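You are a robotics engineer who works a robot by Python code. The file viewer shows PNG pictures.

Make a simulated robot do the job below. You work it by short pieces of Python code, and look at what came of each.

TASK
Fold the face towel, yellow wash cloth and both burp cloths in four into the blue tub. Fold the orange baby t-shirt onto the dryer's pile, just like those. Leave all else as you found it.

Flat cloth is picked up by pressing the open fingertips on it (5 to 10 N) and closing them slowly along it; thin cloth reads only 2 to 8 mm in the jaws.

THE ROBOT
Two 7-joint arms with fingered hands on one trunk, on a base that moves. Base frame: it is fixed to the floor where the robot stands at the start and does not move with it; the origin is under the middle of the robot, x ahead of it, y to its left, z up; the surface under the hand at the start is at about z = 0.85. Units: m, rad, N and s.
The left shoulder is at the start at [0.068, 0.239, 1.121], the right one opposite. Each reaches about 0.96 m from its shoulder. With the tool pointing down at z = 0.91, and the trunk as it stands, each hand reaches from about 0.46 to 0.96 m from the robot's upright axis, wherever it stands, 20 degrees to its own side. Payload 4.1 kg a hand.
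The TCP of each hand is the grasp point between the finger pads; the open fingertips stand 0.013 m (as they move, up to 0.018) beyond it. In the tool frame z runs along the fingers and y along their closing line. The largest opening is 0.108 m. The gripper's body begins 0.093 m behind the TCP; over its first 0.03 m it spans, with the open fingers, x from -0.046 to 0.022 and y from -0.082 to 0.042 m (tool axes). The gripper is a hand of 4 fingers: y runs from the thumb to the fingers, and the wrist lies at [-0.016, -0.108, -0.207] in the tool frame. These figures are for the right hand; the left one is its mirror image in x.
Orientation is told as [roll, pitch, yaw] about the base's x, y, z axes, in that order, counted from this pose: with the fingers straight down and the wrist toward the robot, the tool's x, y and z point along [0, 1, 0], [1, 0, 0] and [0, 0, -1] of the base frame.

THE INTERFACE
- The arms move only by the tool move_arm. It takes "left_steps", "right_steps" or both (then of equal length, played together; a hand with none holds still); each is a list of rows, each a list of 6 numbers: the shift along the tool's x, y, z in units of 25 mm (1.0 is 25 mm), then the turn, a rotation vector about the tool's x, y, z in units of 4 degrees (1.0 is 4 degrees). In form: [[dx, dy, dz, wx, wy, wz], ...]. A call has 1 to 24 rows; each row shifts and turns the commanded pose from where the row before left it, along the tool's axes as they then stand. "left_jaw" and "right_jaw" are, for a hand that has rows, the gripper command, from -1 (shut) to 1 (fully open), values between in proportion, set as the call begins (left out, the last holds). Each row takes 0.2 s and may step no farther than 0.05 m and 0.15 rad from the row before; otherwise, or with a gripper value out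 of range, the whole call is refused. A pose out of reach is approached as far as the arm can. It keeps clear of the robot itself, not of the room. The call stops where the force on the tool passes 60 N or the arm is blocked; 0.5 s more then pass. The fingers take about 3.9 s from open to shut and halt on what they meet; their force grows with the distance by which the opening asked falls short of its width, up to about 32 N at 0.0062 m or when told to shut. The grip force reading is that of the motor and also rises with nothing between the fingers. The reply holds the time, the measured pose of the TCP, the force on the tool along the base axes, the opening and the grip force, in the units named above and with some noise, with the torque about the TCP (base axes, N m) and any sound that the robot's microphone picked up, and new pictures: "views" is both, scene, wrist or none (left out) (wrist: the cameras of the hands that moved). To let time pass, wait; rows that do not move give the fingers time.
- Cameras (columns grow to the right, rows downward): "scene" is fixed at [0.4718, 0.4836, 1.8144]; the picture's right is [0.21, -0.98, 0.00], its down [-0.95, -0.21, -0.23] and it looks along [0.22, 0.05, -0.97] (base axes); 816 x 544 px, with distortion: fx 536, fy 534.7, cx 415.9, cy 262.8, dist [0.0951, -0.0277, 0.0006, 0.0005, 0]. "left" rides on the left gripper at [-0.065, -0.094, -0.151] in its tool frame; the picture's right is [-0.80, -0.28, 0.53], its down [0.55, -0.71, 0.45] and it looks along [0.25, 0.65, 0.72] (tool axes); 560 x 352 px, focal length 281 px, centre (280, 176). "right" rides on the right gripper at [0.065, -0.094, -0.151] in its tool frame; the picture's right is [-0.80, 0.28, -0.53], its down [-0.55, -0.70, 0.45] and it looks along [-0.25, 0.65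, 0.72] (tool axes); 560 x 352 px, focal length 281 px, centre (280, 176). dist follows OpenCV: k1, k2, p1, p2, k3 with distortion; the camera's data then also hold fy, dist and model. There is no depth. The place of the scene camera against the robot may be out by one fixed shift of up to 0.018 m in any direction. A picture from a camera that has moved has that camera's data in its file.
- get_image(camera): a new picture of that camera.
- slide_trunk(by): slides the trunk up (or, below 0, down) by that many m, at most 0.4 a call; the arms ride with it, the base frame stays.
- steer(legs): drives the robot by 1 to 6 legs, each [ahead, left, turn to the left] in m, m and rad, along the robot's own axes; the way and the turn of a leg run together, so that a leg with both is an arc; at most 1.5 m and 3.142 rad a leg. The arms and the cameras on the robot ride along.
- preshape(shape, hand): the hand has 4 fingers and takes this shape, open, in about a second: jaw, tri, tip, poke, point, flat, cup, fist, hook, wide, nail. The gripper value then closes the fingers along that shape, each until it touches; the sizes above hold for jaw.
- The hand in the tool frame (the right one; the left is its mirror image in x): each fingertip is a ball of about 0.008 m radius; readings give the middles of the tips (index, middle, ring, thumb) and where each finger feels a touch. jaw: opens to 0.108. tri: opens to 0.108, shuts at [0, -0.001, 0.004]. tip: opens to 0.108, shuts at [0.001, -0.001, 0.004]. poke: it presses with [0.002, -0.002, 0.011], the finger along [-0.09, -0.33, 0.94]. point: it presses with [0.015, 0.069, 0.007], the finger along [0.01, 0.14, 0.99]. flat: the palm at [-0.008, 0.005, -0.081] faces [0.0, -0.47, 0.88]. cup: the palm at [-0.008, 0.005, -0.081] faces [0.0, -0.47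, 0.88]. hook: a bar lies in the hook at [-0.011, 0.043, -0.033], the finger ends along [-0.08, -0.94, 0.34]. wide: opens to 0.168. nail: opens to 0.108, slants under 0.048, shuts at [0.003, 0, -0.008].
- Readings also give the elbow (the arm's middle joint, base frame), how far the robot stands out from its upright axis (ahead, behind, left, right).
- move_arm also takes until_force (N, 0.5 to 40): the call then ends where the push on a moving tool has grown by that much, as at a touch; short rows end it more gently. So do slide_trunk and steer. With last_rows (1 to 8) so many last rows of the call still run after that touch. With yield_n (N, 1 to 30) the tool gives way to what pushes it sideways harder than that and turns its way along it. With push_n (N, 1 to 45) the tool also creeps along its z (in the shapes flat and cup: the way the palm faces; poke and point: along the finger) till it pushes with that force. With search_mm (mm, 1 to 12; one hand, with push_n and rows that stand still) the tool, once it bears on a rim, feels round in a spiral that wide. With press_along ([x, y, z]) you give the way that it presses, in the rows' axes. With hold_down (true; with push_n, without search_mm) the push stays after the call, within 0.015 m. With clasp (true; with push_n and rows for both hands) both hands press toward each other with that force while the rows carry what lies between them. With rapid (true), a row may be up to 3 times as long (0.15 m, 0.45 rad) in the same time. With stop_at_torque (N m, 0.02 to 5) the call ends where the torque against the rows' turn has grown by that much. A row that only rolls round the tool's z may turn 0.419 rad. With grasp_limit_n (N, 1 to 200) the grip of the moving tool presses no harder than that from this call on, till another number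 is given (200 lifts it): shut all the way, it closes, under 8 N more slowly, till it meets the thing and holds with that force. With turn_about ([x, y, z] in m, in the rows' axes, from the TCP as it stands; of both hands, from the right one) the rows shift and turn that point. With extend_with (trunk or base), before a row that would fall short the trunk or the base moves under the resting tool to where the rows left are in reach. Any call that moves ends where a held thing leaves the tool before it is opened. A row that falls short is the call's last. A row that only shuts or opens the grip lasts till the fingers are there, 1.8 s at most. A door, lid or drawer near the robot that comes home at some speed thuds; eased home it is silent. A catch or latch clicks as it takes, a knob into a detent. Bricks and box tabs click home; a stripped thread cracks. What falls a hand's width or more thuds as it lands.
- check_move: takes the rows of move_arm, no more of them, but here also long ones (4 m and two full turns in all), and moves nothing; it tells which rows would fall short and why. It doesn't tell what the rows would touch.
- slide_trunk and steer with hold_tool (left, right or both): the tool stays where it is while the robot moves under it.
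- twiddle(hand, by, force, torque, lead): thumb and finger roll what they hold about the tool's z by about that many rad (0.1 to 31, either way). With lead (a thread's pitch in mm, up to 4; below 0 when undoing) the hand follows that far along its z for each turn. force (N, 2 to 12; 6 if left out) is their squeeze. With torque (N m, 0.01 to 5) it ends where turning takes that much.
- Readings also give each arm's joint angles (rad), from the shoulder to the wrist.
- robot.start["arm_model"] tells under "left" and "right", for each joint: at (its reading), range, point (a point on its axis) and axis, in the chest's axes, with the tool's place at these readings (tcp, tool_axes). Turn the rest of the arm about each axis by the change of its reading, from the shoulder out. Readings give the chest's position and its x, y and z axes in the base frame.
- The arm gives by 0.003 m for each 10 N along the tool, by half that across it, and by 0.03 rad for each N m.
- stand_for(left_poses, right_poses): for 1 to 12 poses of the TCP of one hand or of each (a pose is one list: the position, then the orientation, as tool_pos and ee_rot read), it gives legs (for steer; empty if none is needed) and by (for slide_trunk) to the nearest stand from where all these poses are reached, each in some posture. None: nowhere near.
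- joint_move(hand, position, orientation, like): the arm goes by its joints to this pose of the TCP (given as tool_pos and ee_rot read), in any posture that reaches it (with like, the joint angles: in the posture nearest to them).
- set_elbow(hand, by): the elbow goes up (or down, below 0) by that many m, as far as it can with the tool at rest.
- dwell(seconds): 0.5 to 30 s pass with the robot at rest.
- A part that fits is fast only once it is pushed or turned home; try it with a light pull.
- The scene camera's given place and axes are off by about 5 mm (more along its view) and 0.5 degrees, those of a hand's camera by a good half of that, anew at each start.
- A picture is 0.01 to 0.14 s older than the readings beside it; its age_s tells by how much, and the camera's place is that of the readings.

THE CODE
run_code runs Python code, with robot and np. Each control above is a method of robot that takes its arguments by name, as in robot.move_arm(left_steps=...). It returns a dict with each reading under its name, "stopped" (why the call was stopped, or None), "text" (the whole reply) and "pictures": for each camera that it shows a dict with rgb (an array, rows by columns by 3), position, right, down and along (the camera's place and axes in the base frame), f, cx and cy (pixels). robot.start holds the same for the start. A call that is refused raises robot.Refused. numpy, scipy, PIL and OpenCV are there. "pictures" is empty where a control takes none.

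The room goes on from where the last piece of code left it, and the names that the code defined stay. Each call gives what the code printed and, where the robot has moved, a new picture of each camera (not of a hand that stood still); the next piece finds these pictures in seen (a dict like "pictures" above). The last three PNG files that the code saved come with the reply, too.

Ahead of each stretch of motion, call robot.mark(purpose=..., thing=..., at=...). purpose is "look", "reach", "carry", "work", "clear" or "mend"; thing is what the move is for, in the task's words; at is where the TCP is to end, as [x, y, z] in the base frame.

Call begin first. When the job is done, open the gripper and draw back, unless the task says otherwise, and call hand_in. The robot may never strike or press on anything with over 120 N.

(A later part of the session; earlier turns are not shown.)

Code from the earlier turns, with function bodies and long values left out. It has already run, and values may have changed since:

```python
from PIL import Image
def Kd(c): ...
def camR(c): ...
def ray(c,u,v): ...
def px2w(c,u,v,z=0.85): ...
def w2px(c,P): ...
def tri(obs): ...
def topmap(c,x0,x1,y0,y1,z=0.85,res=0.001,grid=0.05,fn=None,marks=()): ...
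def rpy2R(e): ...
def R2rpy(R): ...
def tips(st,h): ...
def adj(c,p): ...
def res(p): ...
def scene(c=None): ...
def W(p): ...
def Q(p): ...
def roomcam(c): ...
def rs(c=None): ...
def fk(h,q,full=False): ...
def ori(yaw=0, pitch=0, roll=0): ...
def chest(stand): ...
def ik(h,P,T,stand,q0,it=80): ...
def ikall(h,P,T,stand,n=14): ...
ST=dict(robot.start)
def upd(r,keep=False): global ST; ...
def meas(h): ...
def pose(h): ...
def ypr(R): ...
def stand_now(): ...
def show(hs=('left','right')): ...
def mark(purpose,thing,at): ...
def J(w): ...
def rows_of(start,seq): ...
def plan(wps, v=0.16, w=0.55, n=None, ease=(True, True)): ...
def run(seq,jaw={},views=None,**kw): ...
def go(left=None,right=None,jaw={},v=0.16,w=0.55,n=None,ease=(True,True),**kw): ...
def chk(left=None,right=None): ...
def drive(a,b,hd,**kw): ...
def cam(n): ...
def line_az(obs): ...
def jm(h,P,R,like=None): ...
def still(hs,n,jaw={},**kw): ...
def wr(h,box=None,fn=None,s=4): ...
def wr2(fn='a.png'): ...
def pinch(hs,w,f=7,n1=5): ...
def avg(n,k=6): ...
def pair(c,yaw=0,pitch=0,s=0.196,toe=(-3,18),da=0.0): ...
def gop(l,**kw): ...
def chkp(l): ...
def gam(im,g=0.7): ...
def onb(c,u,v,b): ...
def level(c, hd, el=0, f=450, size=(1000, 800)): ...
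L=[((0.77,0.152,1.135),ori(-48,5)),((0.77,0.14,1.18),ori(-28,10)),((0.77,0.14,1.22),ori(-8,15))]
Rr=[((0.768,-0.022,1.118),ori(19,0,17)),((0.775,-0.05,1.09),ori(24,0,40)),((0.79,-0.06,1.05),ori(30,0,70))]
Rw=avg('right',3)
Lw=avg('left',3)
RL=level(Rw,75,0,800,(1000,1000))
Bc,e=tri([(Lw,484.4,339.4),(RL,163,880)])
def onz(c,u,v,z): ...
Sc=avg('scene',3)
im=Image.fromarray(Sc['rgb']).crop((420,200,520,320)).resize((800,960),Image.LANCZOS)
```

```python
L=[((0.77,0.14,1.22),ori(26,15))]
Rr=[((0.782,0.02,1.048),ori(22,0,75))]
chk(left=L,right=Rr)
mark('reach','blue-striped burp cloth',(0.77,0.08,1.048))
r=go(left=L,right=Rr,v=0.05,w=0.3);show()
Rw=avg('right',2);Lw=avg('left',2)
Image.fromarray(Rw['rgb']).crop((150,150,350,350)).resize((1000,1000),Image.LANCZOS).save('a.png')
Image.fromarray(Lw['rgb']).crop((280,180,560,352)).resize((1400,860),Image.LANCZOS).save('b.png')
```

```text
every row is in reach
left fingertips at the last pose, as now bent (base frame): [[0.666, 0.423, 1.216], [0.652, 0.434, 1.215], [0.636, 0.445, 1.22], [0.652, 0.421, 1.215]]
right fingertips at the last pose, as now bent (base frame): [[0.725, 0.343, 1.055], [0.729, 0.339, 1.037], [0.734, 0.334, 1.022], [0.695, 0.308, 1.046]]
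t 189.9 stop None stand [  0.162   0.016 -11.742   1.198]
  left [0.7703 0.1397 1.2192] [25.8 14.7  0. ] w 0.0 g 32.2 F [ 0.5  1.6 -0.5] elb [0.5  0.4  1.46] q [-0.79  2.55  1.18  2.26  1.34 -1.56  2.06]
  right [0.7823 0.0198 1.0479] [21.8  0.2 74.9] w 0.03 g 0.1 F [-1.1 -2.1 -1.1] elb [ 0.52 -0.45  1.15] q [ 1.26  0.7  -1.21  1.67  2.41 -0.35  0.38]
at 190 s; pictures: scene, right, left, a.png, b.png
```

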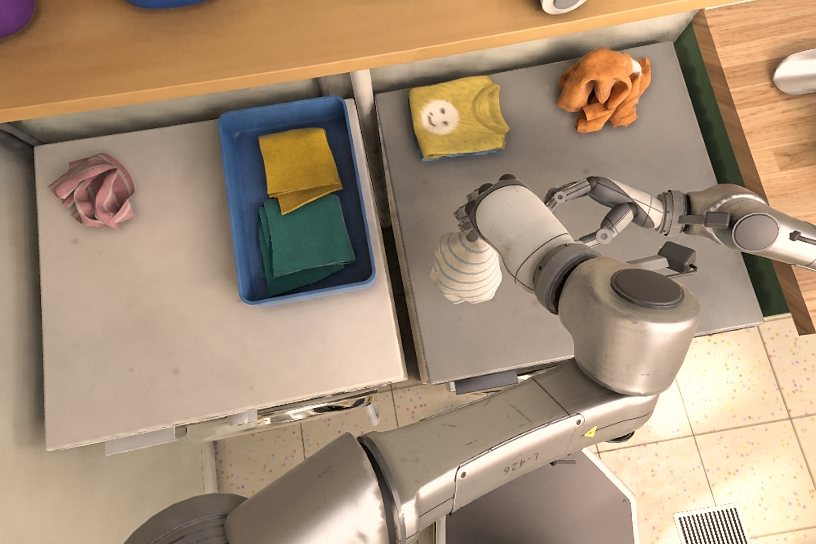

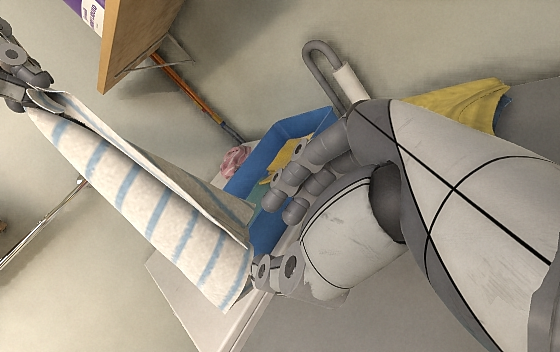

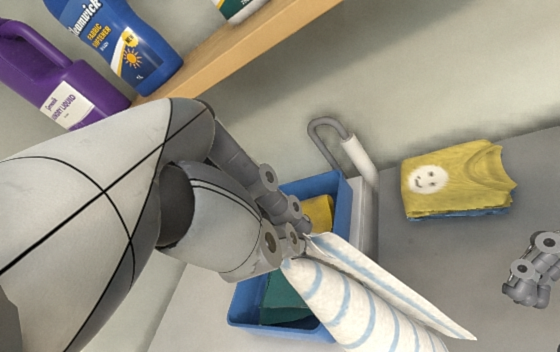

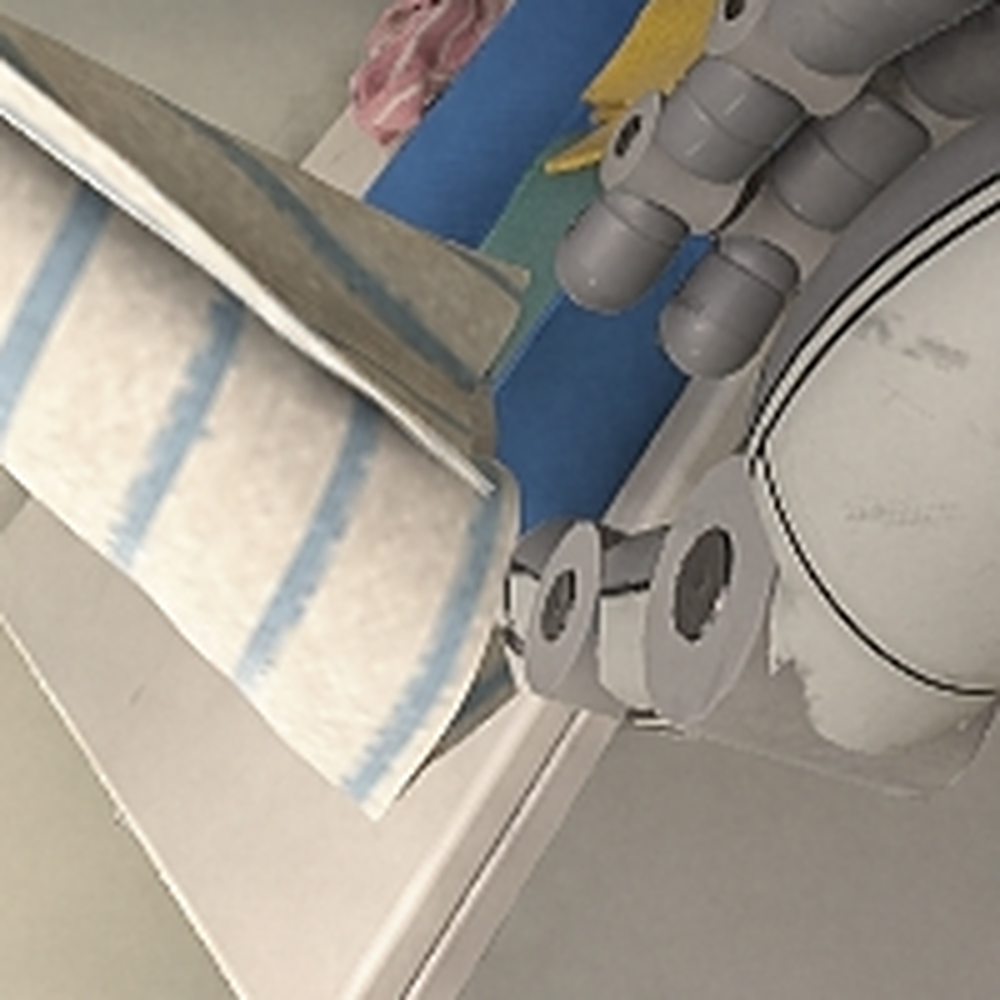

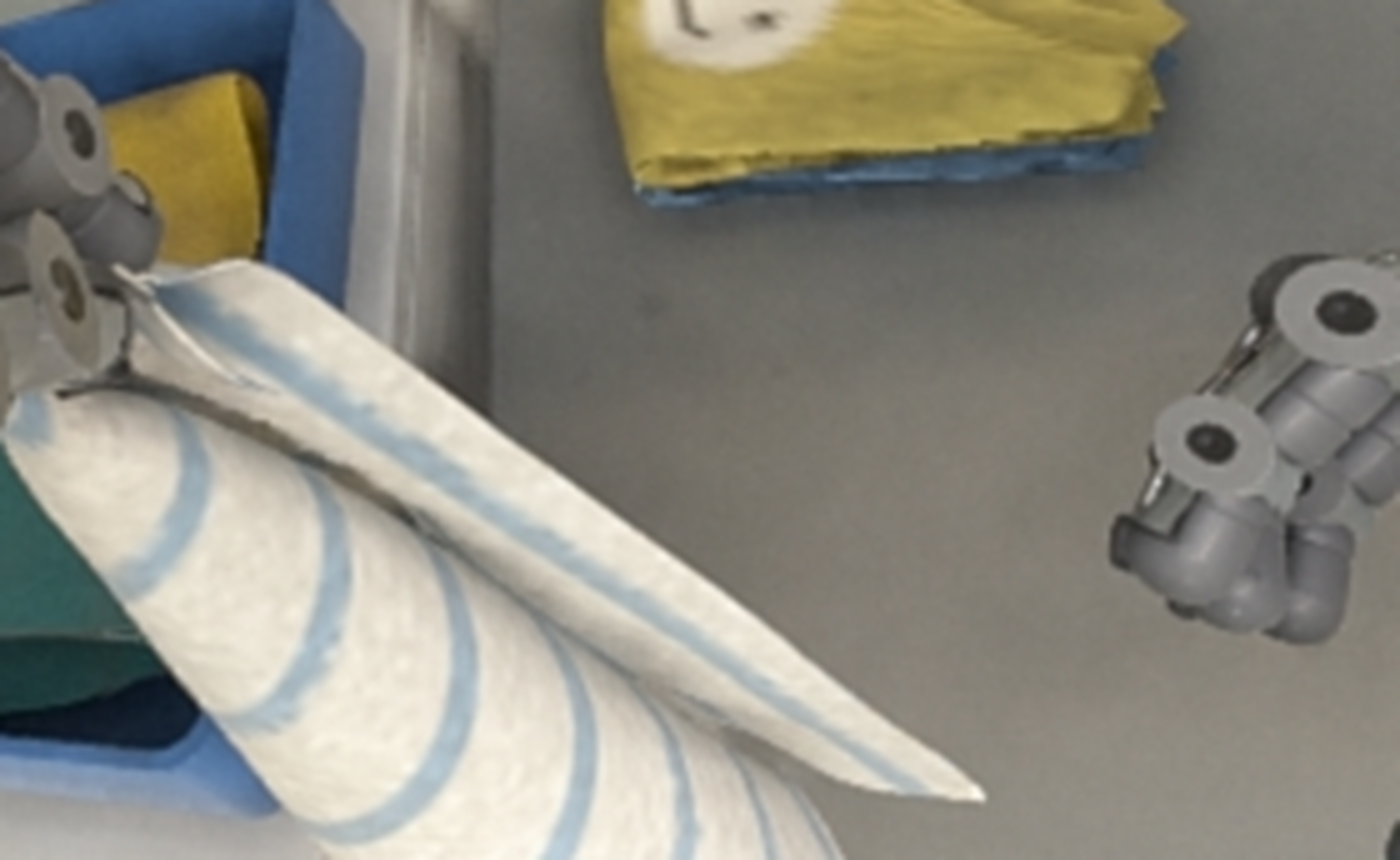

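```python
Bc,e=tri([(Rw,247.6,247.8),(Lw,476.7,339.2)]);print(Bc,e)
A_=meas('left')[0]+np.array([0.008,-0.015,-0.02]);u=(A_-Bc)/np.linalg.norm(A_-Bc);print(u)
Rg=ori(20,0,75)
PB=Bc+u*0.018+np.array([0.002,0.013,0])-Rg[:,2]*0.004+Rg[:,1]*0.002;print(PB)
r=go(right=[(PB-Rg[:,2]*0.02,Rg),(PB,Rg)],v=0.06);show(['right'])
r=still(['right'],4,jaw={'right':0});show(['right']);print(ST['right_fingertips'])
Lw=cam('left');wr('right',None,'a.png')
Image.fromarray(Lw['rgb']).crop((300,180,560,352)).resize((1300,860),Image.LANCZOS).save('b.png')
```

```text
[0.767  0.0681 1.0322] [0.00303442253502033, 0.0030344225350206586]
[0.0643 0.3203 0.9451]
[0.7733 0.0839 1.0502]
t 192.0 stop None stand [  0.162   0.016 -11.742   1.198]
  right [0.7737 0.0844 1.0497] [20.  -0.1 75. ] w 0.03 g 0.1 F [-0.9 -2.3 -0.2] elb [ 0.54 -0.41  1.19] q [ 1.4   0.62 -1.38  1.71  2.39 -0.12  0.5 ]
t 194.9 stop None stand [  0.162   0.016 -11.742   1.198]
  right [0.7738 0.084  1.0498] [20.  -0.1 75. ] w 0.0 g 31.9 F [-0.7 -2.3  0.1] elb [ 0.54 -0.41  1.19] q [ 1.4   0.62 -1.38  1.71  2.39 -0.12  0.5 ]
[[0.0096, 0.0036, 0.0053], [-0.0129, 0.0002, 0.0043], [-0.0268, 0.0011, -0.0005], [0.0024, -0.0037, 0.003]]
at 195 s; pictures: scene, right, a.png, b.png
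```

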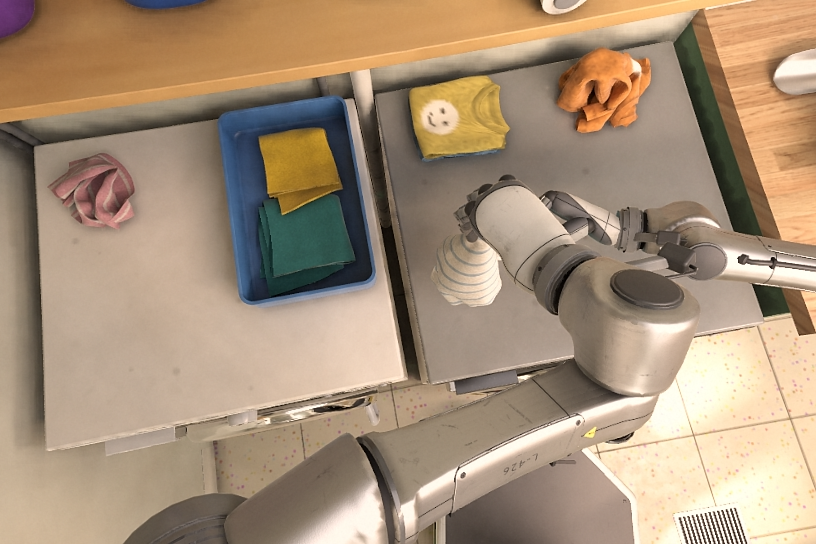

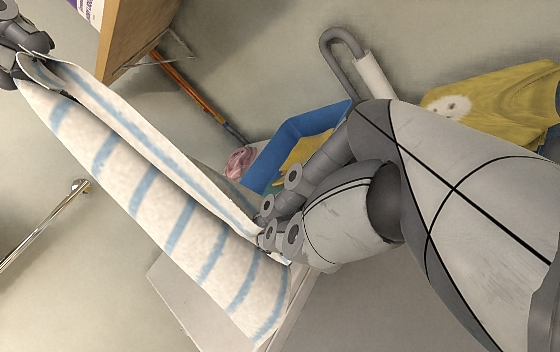

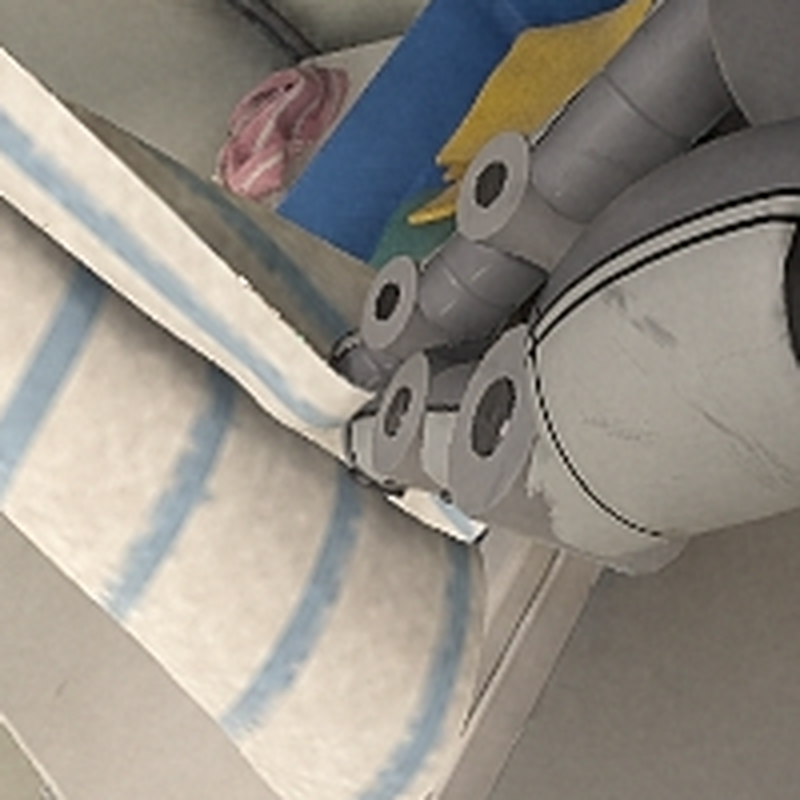

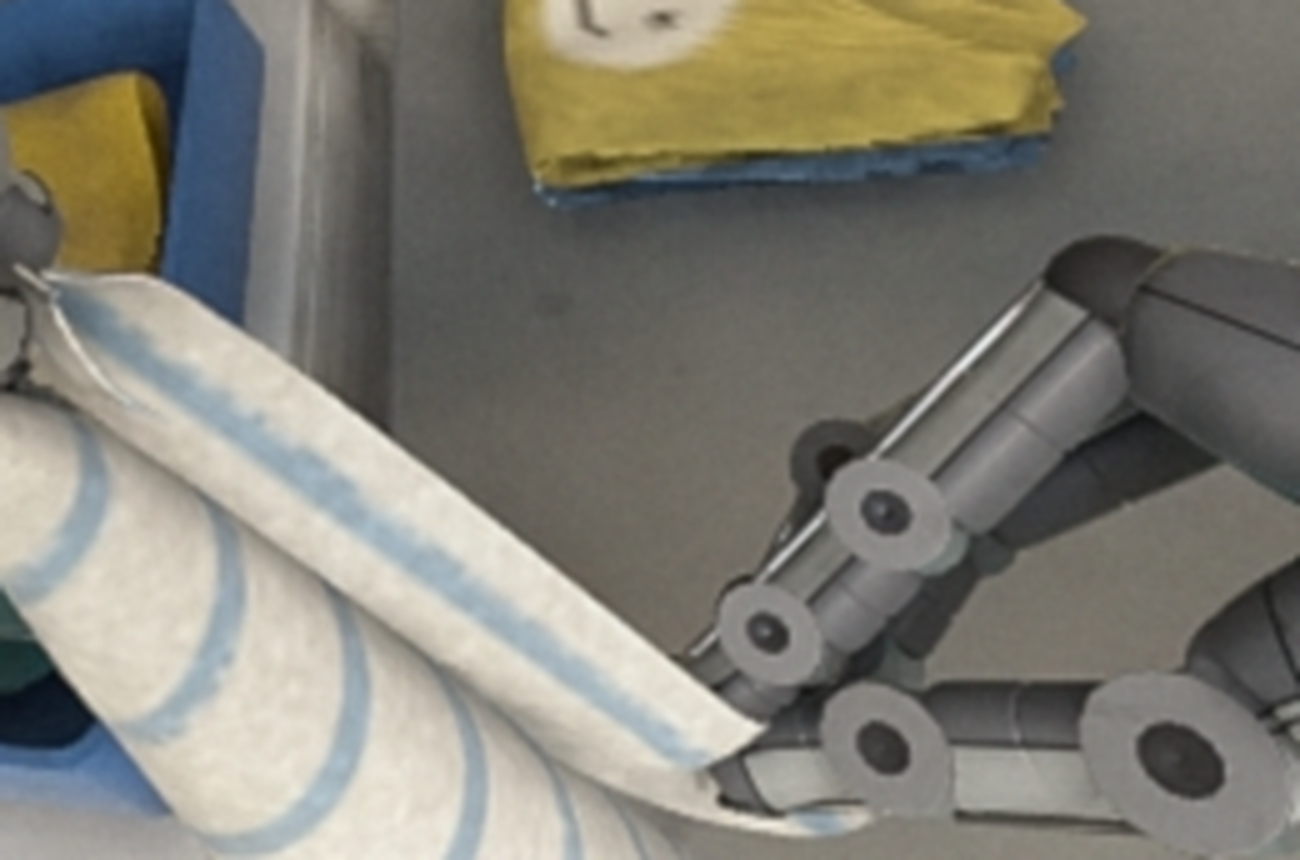

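```python
L=[((0.77,0.145,1.195),ori(0,12)),((0.77,0.152,1.16),ori(-35,8)),((0.77,0.155,1.125),ori(-65,5))]
Rr=[((0.772,0.045,1.055),ori(30,0,58)),((0.772,0.0,1.085),ori(30,0,35)),((0.772,-0.018,1.122),ori(22,0,15))]
chk(left=L,right=Rr)
mark('work','blue-striped burp cloth',Rr[-1][0])
r=go(left=L,right=Rr,v=0.1,w=0.5);show()
Rw=avg('right',2);Image.fromarray(Rw['rgb']).crop((0,20,400,352)).resize((1200,996),Image.LANCZOS).save('a.png')
```

```text
every row is in reach
left fingertips at the last pose, as now bent (base frame): [[0.646, 0.431, 1.12], [0.658, 0.446, 1.12], [0.668, 0.46, 1.125], [0.645, 0.444, 1.122]]
right fingertips at the last pose, as now bent (base frame): [[0.713, 0.293, 1.12], [0.726, 0.276, 1.115], [0.737, 0.265, 1.115], [0.713, 0.282, 1.12]]
t 198.8 stop None stand [  0.162   0.016 -11.742   1.198]
  left [0.7702 0.1544 1.1254] [-64.6   5.3   0.1] w 0.0 g 31.2 F [-0.2 -2.   0.5] elb [0.47 0.49 1.4 ] q [-0.9   2.29  1.04  2.04  2.21 -0.59 -0.24]
  right [ 0.7722 -0.0176  1.1226] [22.2 -0.2 15.2] w 0.0 g 31.9 F [-1.   2.2 -2.1] elb [ 0.45 -0.26  1.52] q [ 2.46  0.53 -2.3   1.92  2.1  -0.07  0.94]
at 199 s; pictures: scene, right, left, a.png
```

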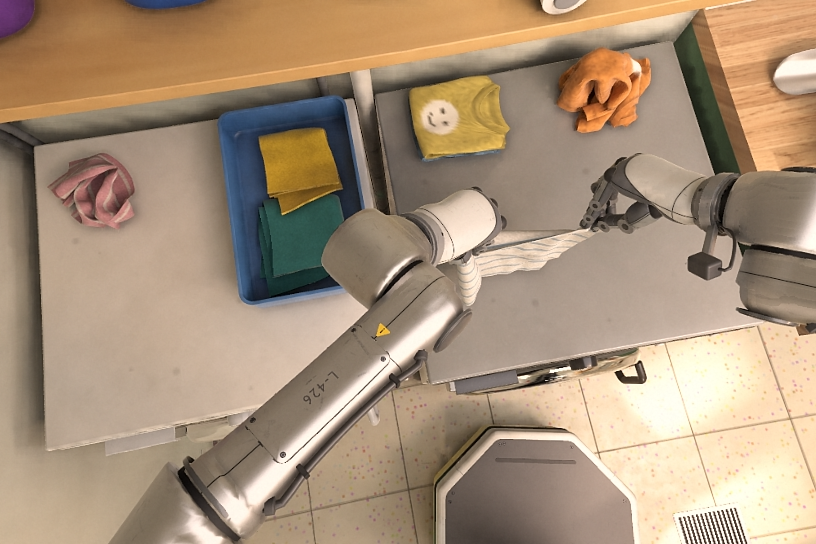

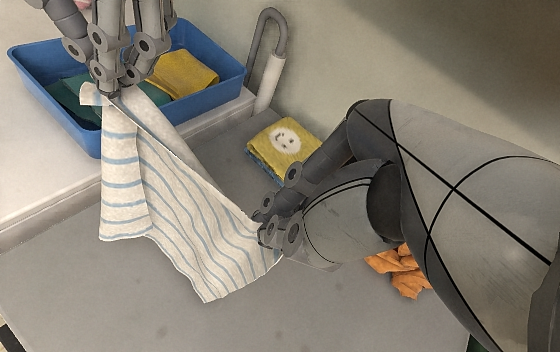

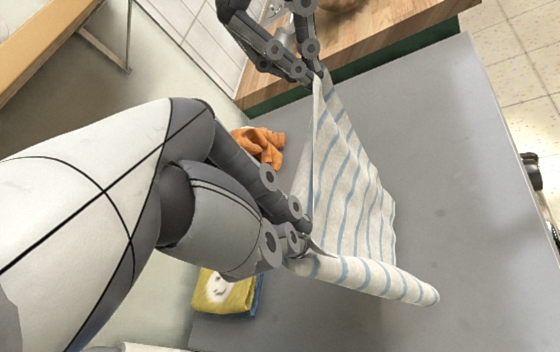

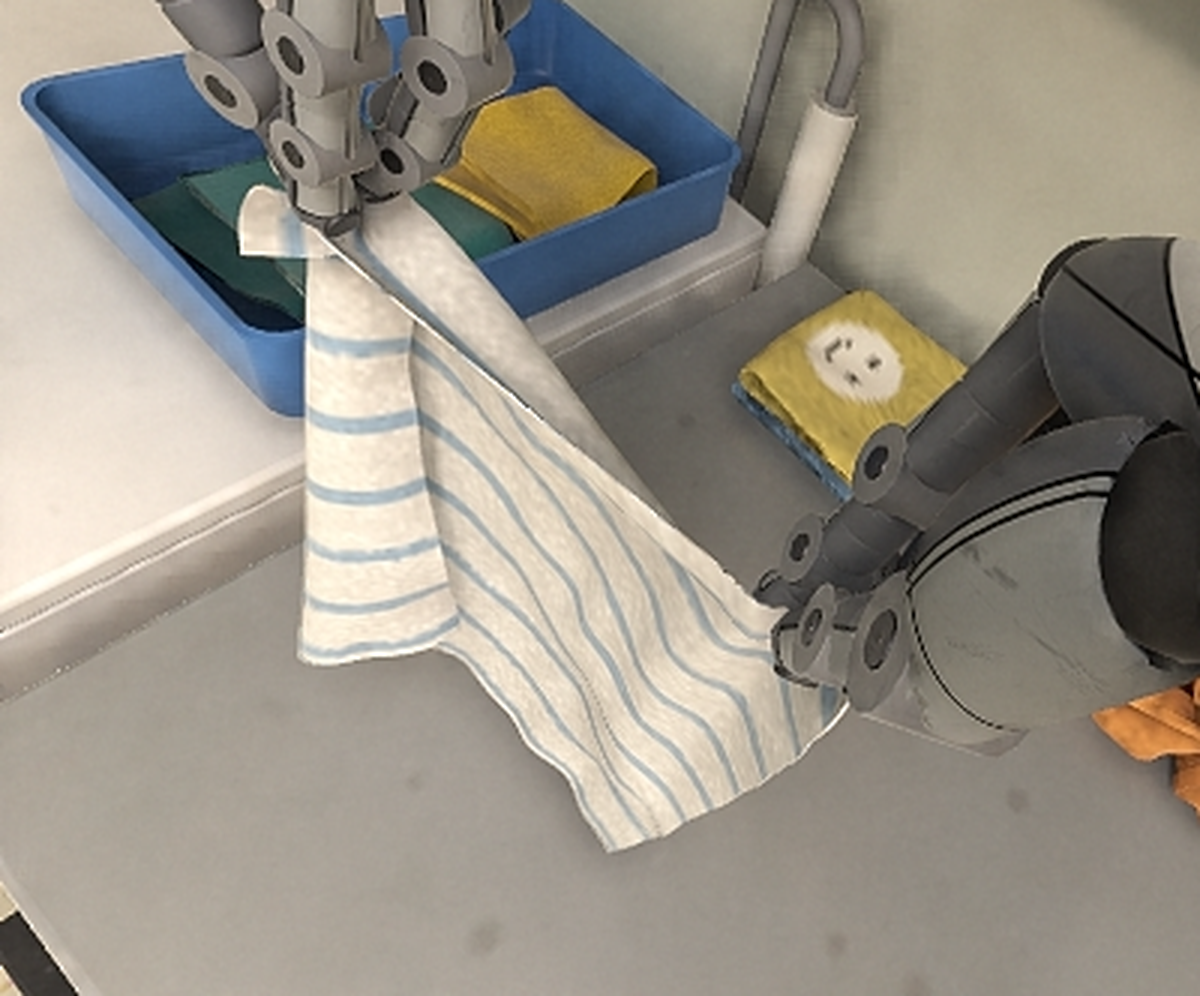

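```python
L=[((0.77,0.16,1.127),ori(-62,5,-3)),((0.775,0.19,1.10),ori(-45,2,-35)),((0.79,0.20,1.05),ori(-32,0,-72))]
Rr=[((0.772,-0.014,1.135),ori(22,0,15)),((0.772,-0.02,1.19),ori(20,5,12)),((0.772,-0.02,1.225),ori(18,10,10))]
chk(left=L,right=Rr)
mark('reach','blue-striped burp cloth',(0.77,0.04,1.03))
r=go(left=L,right=Rr,jaw={'left':0.032},v=0.09,w=0.45);show()
r=upd(robot.dwell(seconds=1.0))
Rw=avg('right',3);Lw=avg('left',3)
LL=level(Lw,-80,0,800,(1000,1000));Image.fromarray(LL['rgb']).save('a.png')
Image.fromarray(Rw['rgb']).crop((60,180,340,352)).resize((1400,860),Image.LANCZOS).save('b.png')
```

```text
left hand would fall short: row 3 (row 3: joint 1, 5 at its end (1 is at the shoulder); short by 0.052 m and 0.646 rad; another posture of the arm reaches the last pose; with extend_with the robot looks for a place from which the rows are in reach)
left fingertips at the last pose, as now bent (base frame): [[0.652, 0.483, 1.058], [0.653, 0.487, 1.04], [0.652, 0.499, 1.024], [0.644, 0.489, 1.05]]
right fingertips at the last pose, as now bent (base frame): [[0.716, 0.292, 1.223], [0.727, 0.274, 1.219], [0.737, 0.262, 1.22], [0.717, 0.282, 1.223]]
  off left [-0.0162 -0.0086  0.0489]
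  off right [-0.0008 -0.0003 -0.0259]
t 201.9 stop None stand [  0.162   0.016 -11.742   1.198]
  left [0.7738 0.1914 1.0989] [-44.    1.6 -36.6] w 0.0324 g 0.1 F [ 3.6  0.3 -0.4] elb [0.49 0.5  1.37] q [-1.16  2.29  1.11  1.69  2.85 -0.81 -0.35]
  right [ 0.7712 -0.0203  1.1991] [19.3  6.  11.3] w 0.0 g 31.8 F [-3.  -0.2 -1.4] elb [ 0.39 -0.23  1.57] q [ 2.66  0.52 -2.4   1.95  2.13 -0.03  1.  ]
at 204 s; pictures: scene, right, left, a.png, b.png
```

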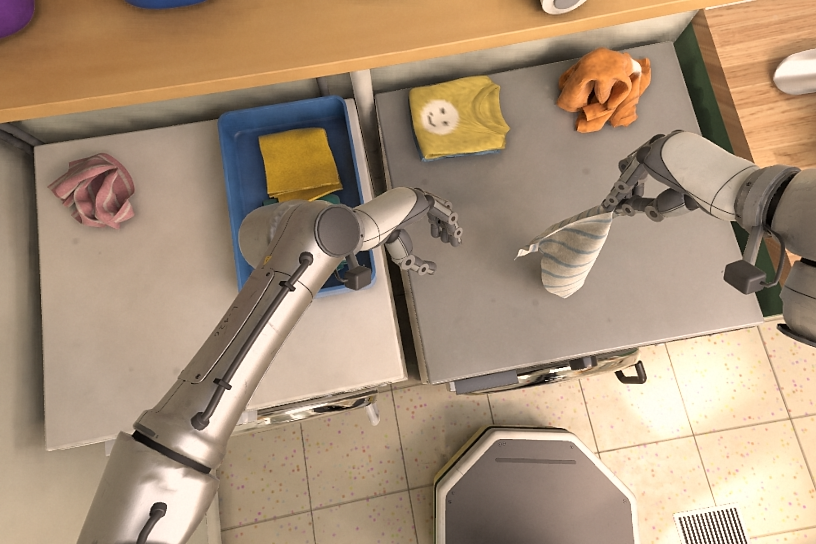

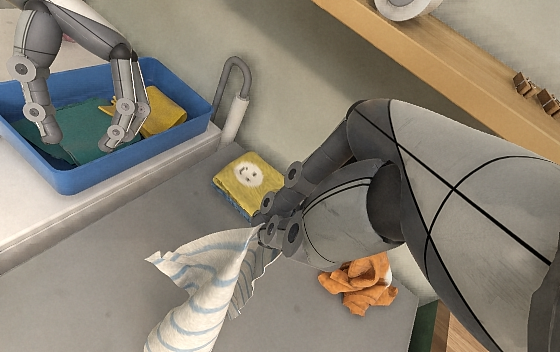

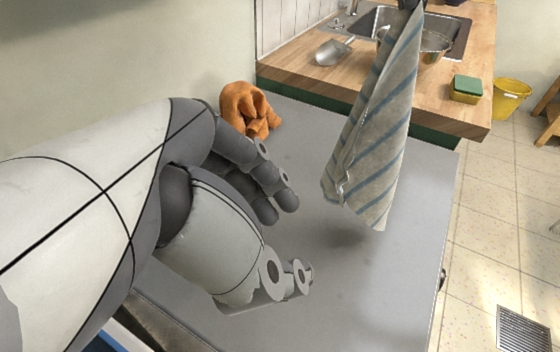

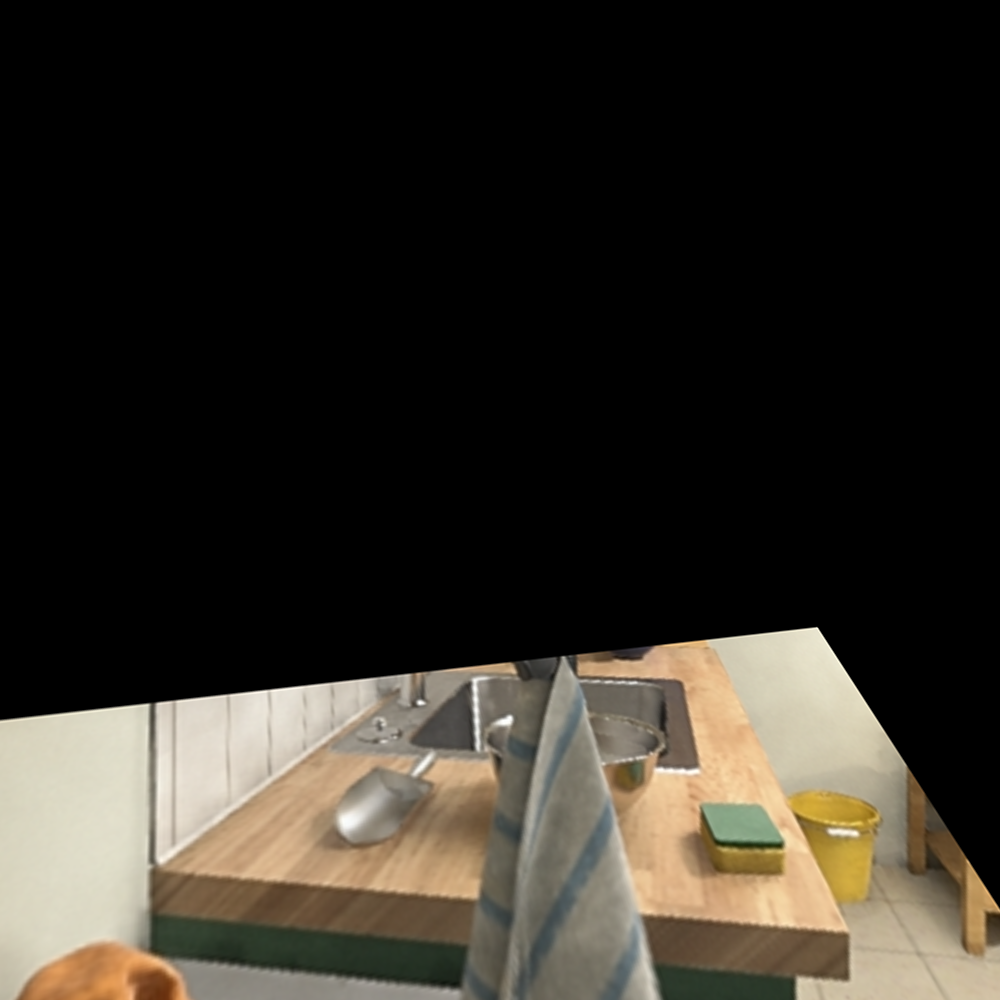

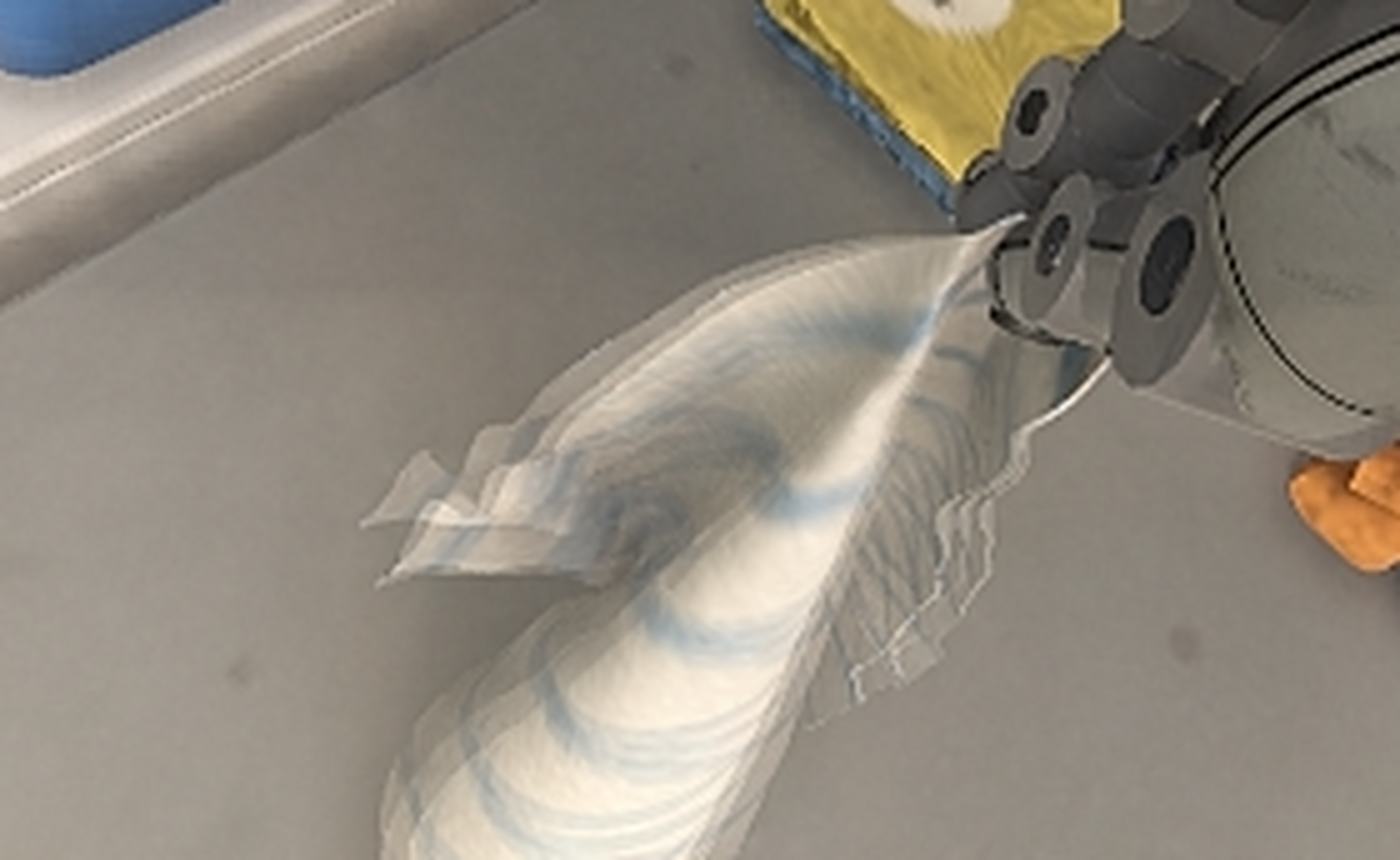

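```python
def simj(h,qa,qt,n=11):
    c,Rb=chest(stand_now())
    for s in np.linspace(0,1,n):
        p,t,pts,_=fk(h,np.array(qa)+(np.array(qt)-qa)*s,True);print(np.round(Rb@p+c,2),'wr',np.round(Rb@pts[5]+c,2),'el',np.round(Rb@pts[3]+c,2))
Pt=np.array([0.78,0.17,1.04]);Rt=ori(-32,0,-72)
qt,e,pts=ik('left',Pt,Rt,stand_now(),[1.0,0.75,-1.0,1.5,2.4,-0.8,0.2]);print(qt,e,pts[3])
simj('left',np.array(ST['left_joint angles']),qt)
```

```text
[ 0.6315  1.385  -0.6464  1.7285  2.7251 -0.8331  0.0038] 1.2730693441522255e-05 [0.502  0.5553 1.1622]
[0.77 0.19 1.1 ] wr [0.79 0.37 1.26] el [0.49 0.5  1.37]
[0.78 0.25 1.12] wr [0.77 0.42 1.28] el [0.46 0.52 1.37]
[0.78 0.29 1.14] wr [0.75 0.47 1.29] el [0.43 0.54 1.37]
[0.78 0.33 1.14] wr [0.73 0.51 1.28] el [0.4  0.56 1.35]
[0.78 0.35 1.13] wr [0.72 0.54 1.26] el [0.39 0.58 1.33]
[0.77 0.36 1.12] wr [0.71 0.56 1.23] el [0.38 0.59 1.3 ]
[0.78 0.35 1.1 ] wr [0.72 0.56 1.2 ] el [0.39 0.6  1.26]
[0.78 0.33 1.08] wr [0.73 0.54 1.16] el [0.4  0.6  1.23]
[0.78 0.28 1.06] wr [0.75 0.51 1.13] el [0.43 0.59 1.2 ]
[0.78 0.23 1.05] wr [0.77 0.46 1.1 ] el [0.46 0.58 1.18]
[0.78 0.17 1.04] wr [0.8  0.4  1.09] el [0.5  0.56 1.16]
at 204 s; pictures: none, as the robot has not moved
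```

```python
Pt=np.array([0.78,0.16,1.03]);Rt=ori(-20,0,-62)
qt,e,pts=ik('left',Pt,Rt,stand_now(),[0.8,0.9,-0.8,1.7,2.0,-0.6,0.4]);print(qt,e,pts[3])
mark('reach','blue-striped burp cloth',(0.77,0.04,1.0))
r=jm('left',Pt,Rt,qt);show()
r=upd(robot.dwell(seconds=1.0))
Rw=cam('right');Lw=cam('left');Sc=cam('scene')
LL=level(Lw,-80,-20,800,(1000,1000));Image.fromarray(LL['rgb']).save('a.png')
Image.fromarray(Rw['rgb']).crop((60,180,340,352)).resize((1400,860),Image.LANCZOS).save('b.png')
Image.fromarray(Sc['rgb']).crop((490,190,630,320)).resize((1120,1040),Image.LANCZOS).save('c.png')
```

```text
[ 0.4873  1.4559 -0.5386  2.0369  2.2191 -0.4876  0.4473] 4.735403995936083e-05 [0.4699 0.5744 1.1707]
t 207.5 stop None stand [  0.162   0.016 -11.742   1.198]
  left [0.78   0.1605 1.0295] [-20.1  -0.1 -62. ] w 0.0324 g 0.1 F [2.1 3.9 0.1] elb [0.46 0.57 1.17] q [ 0.46  1.45 -0.49  2.04  2.19 -0.51  0.47]
  right [ 0.7713 -0.0195  1.1994] [19.3  6.  11.3] w 0.0 g 32.4 F [-1.2 -1.3  0.5] elb [ 0.39 -0.23  1.57] q [ 2.66  0.52 -2.38  1.94  2.23 -0.04  0.91]
at 209 s; pictures: scene, left, a.png, b.png, c.png
```

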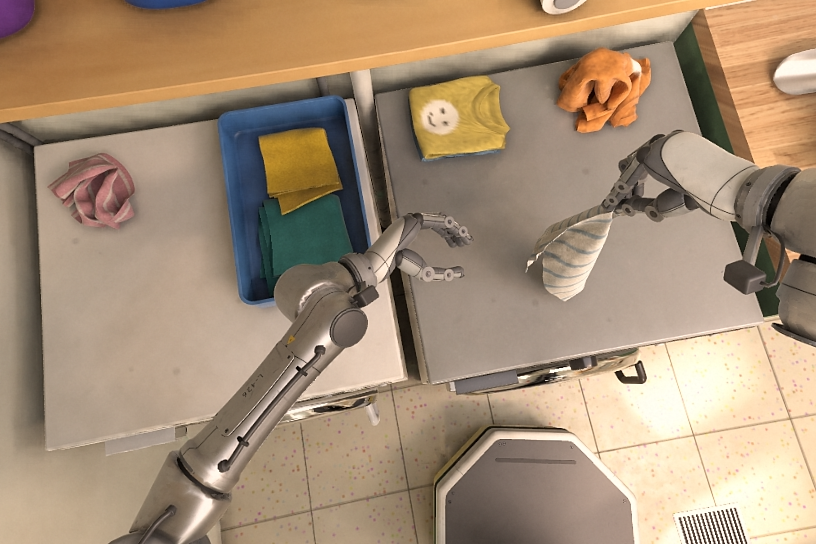

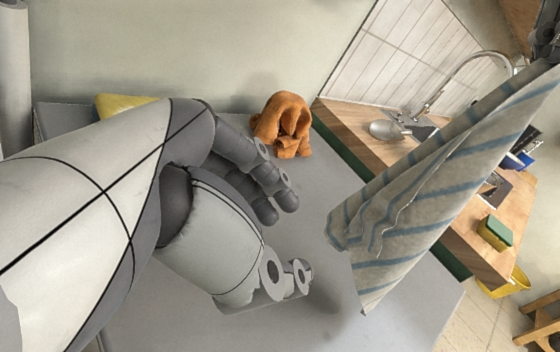

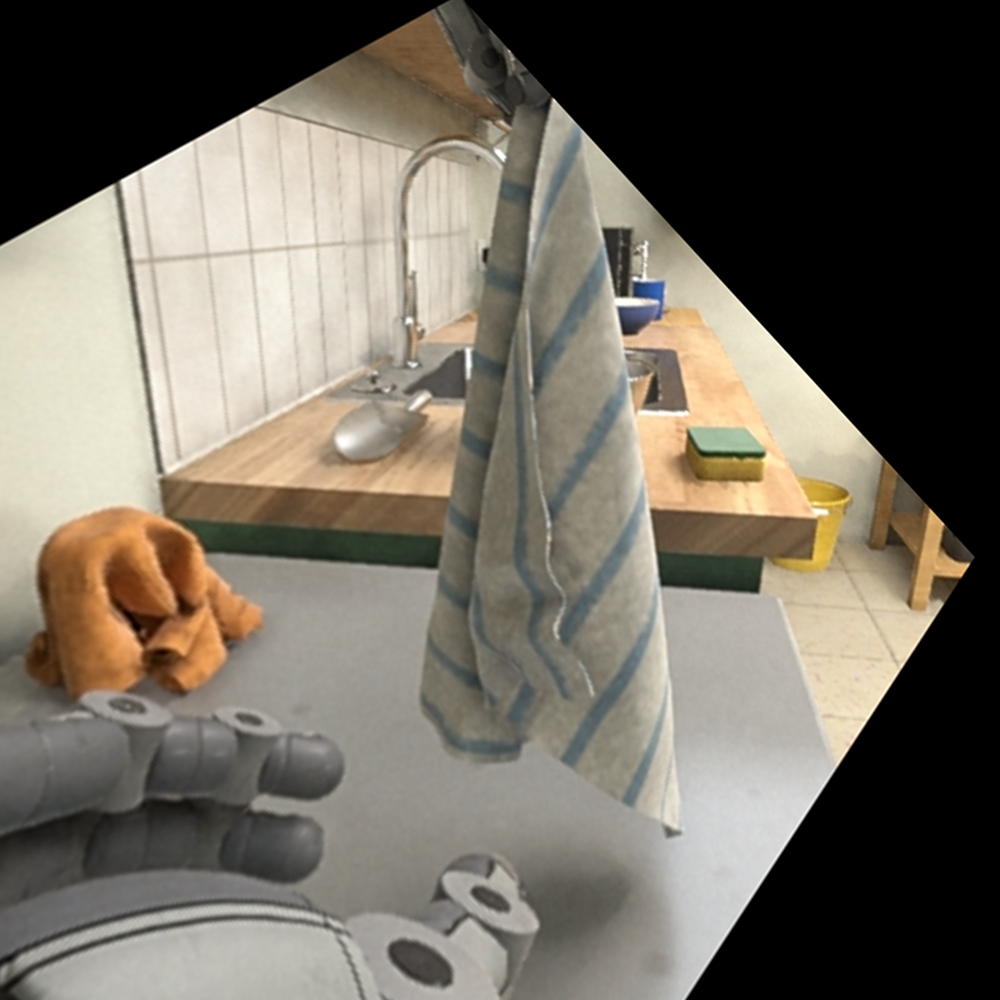

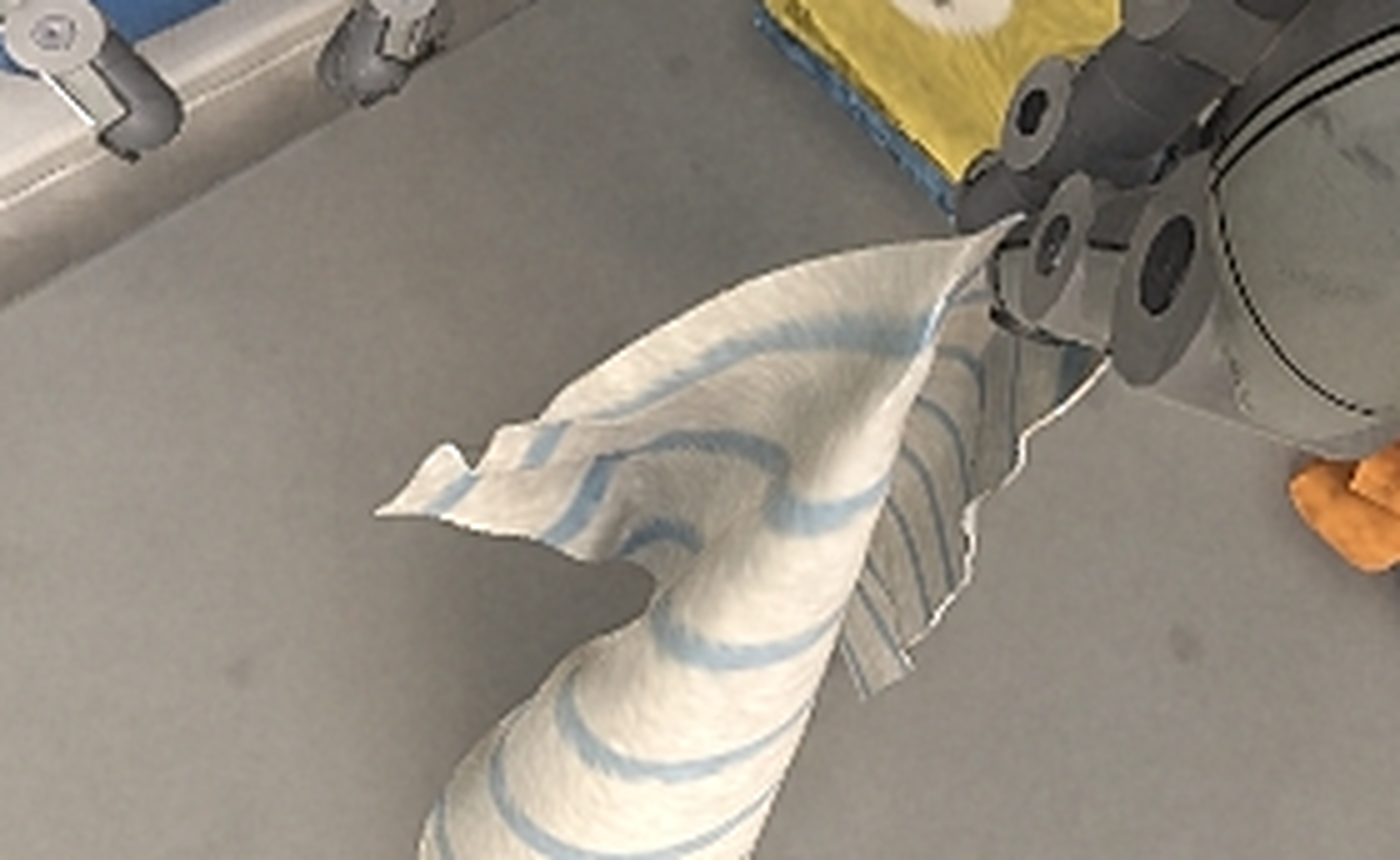

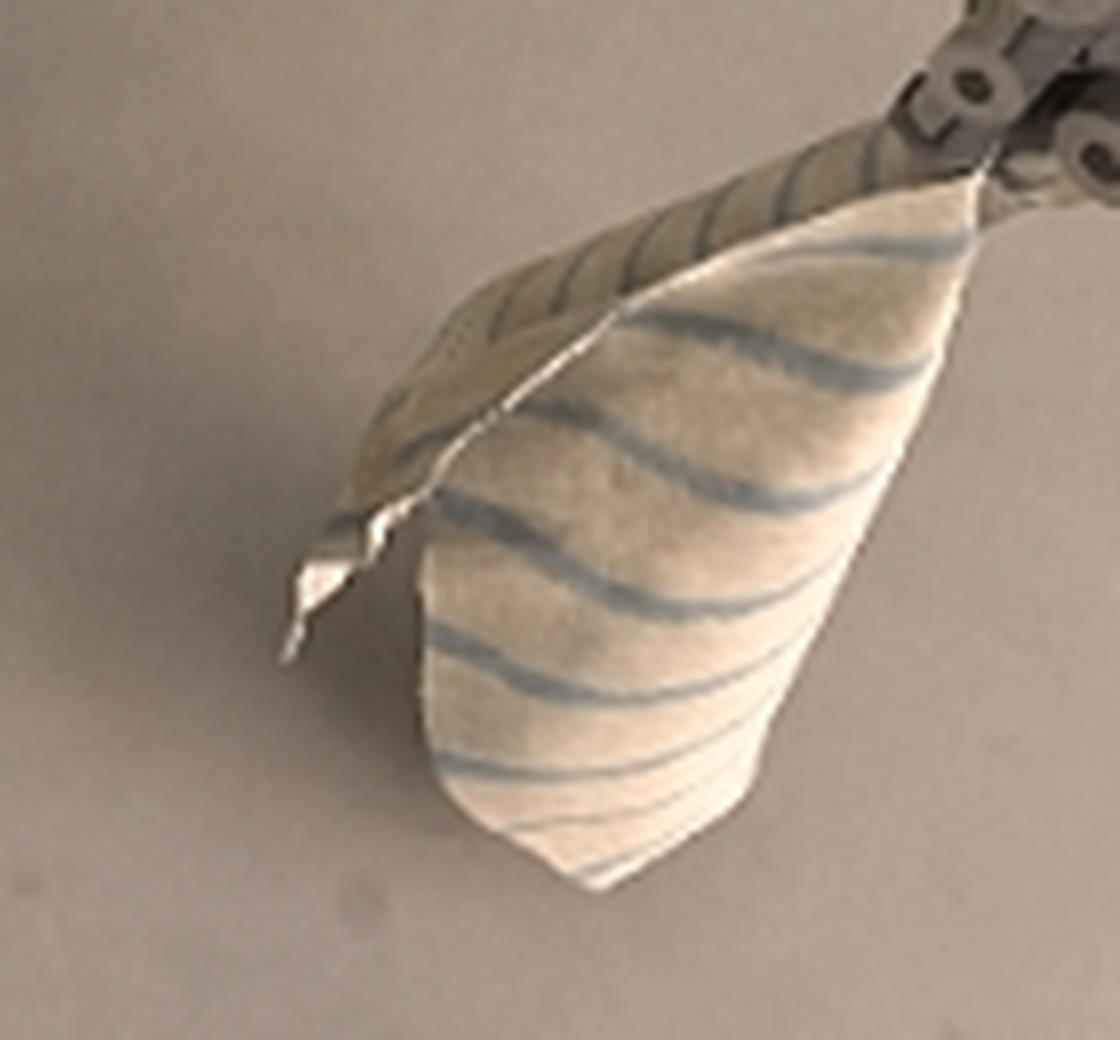

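```python
Rw=cam('right');Lw=cam('left');Sc=cam('scene')
LL=level(Lw,-80,-20,800,(1000,1000));Image.fromarray(LL['rgb']).crop((400,500,700,800)).resize((900,900),Image.LANCZOS).save('a.png')
Image.fromarray(Rw['rgb']).crop((60,180,340,352)).resize((1400,860),Image.LANCZOS).save('b.png')
print(tri([(Rw,135,282.5),(Sc,525.4,272.2),(LL,593,697)]),tri([(Rw,135,282.5),(LL,593,697)]))
print('stripe1',tri([(Rw,146,282),(LL,568,700)]),'stripe2',tri([(Rw,170.5,287.5),(LL,492,700)]))
print('edge',tri([(Rw,168,263.5),(LL,550,530)]))
```

```text
(array([0.739 , 0.0646, 1.0094]), [0.0018123673810658842, 0.0009377331387202048, 0.0022032758035725165]) (array([0.7388, 0.0653, 1.0093]), [0.001938881004848761, 0.001938881004848663])
stripe1 (array([0.7478, 0.0592, 1.0033]), [0.002386947189699548, 0.0023869471896994523]) stripe2 (array([0.7726, 0.0389, 0.9847]), [0.0028850821830661193, 0.002885082183066266])
edge (array([0.7574, 0.0456, 1.0594]), [0.0031836617714232074, 0.0031836617714234377])
at 209 s; pictures: a.png, b.png
```

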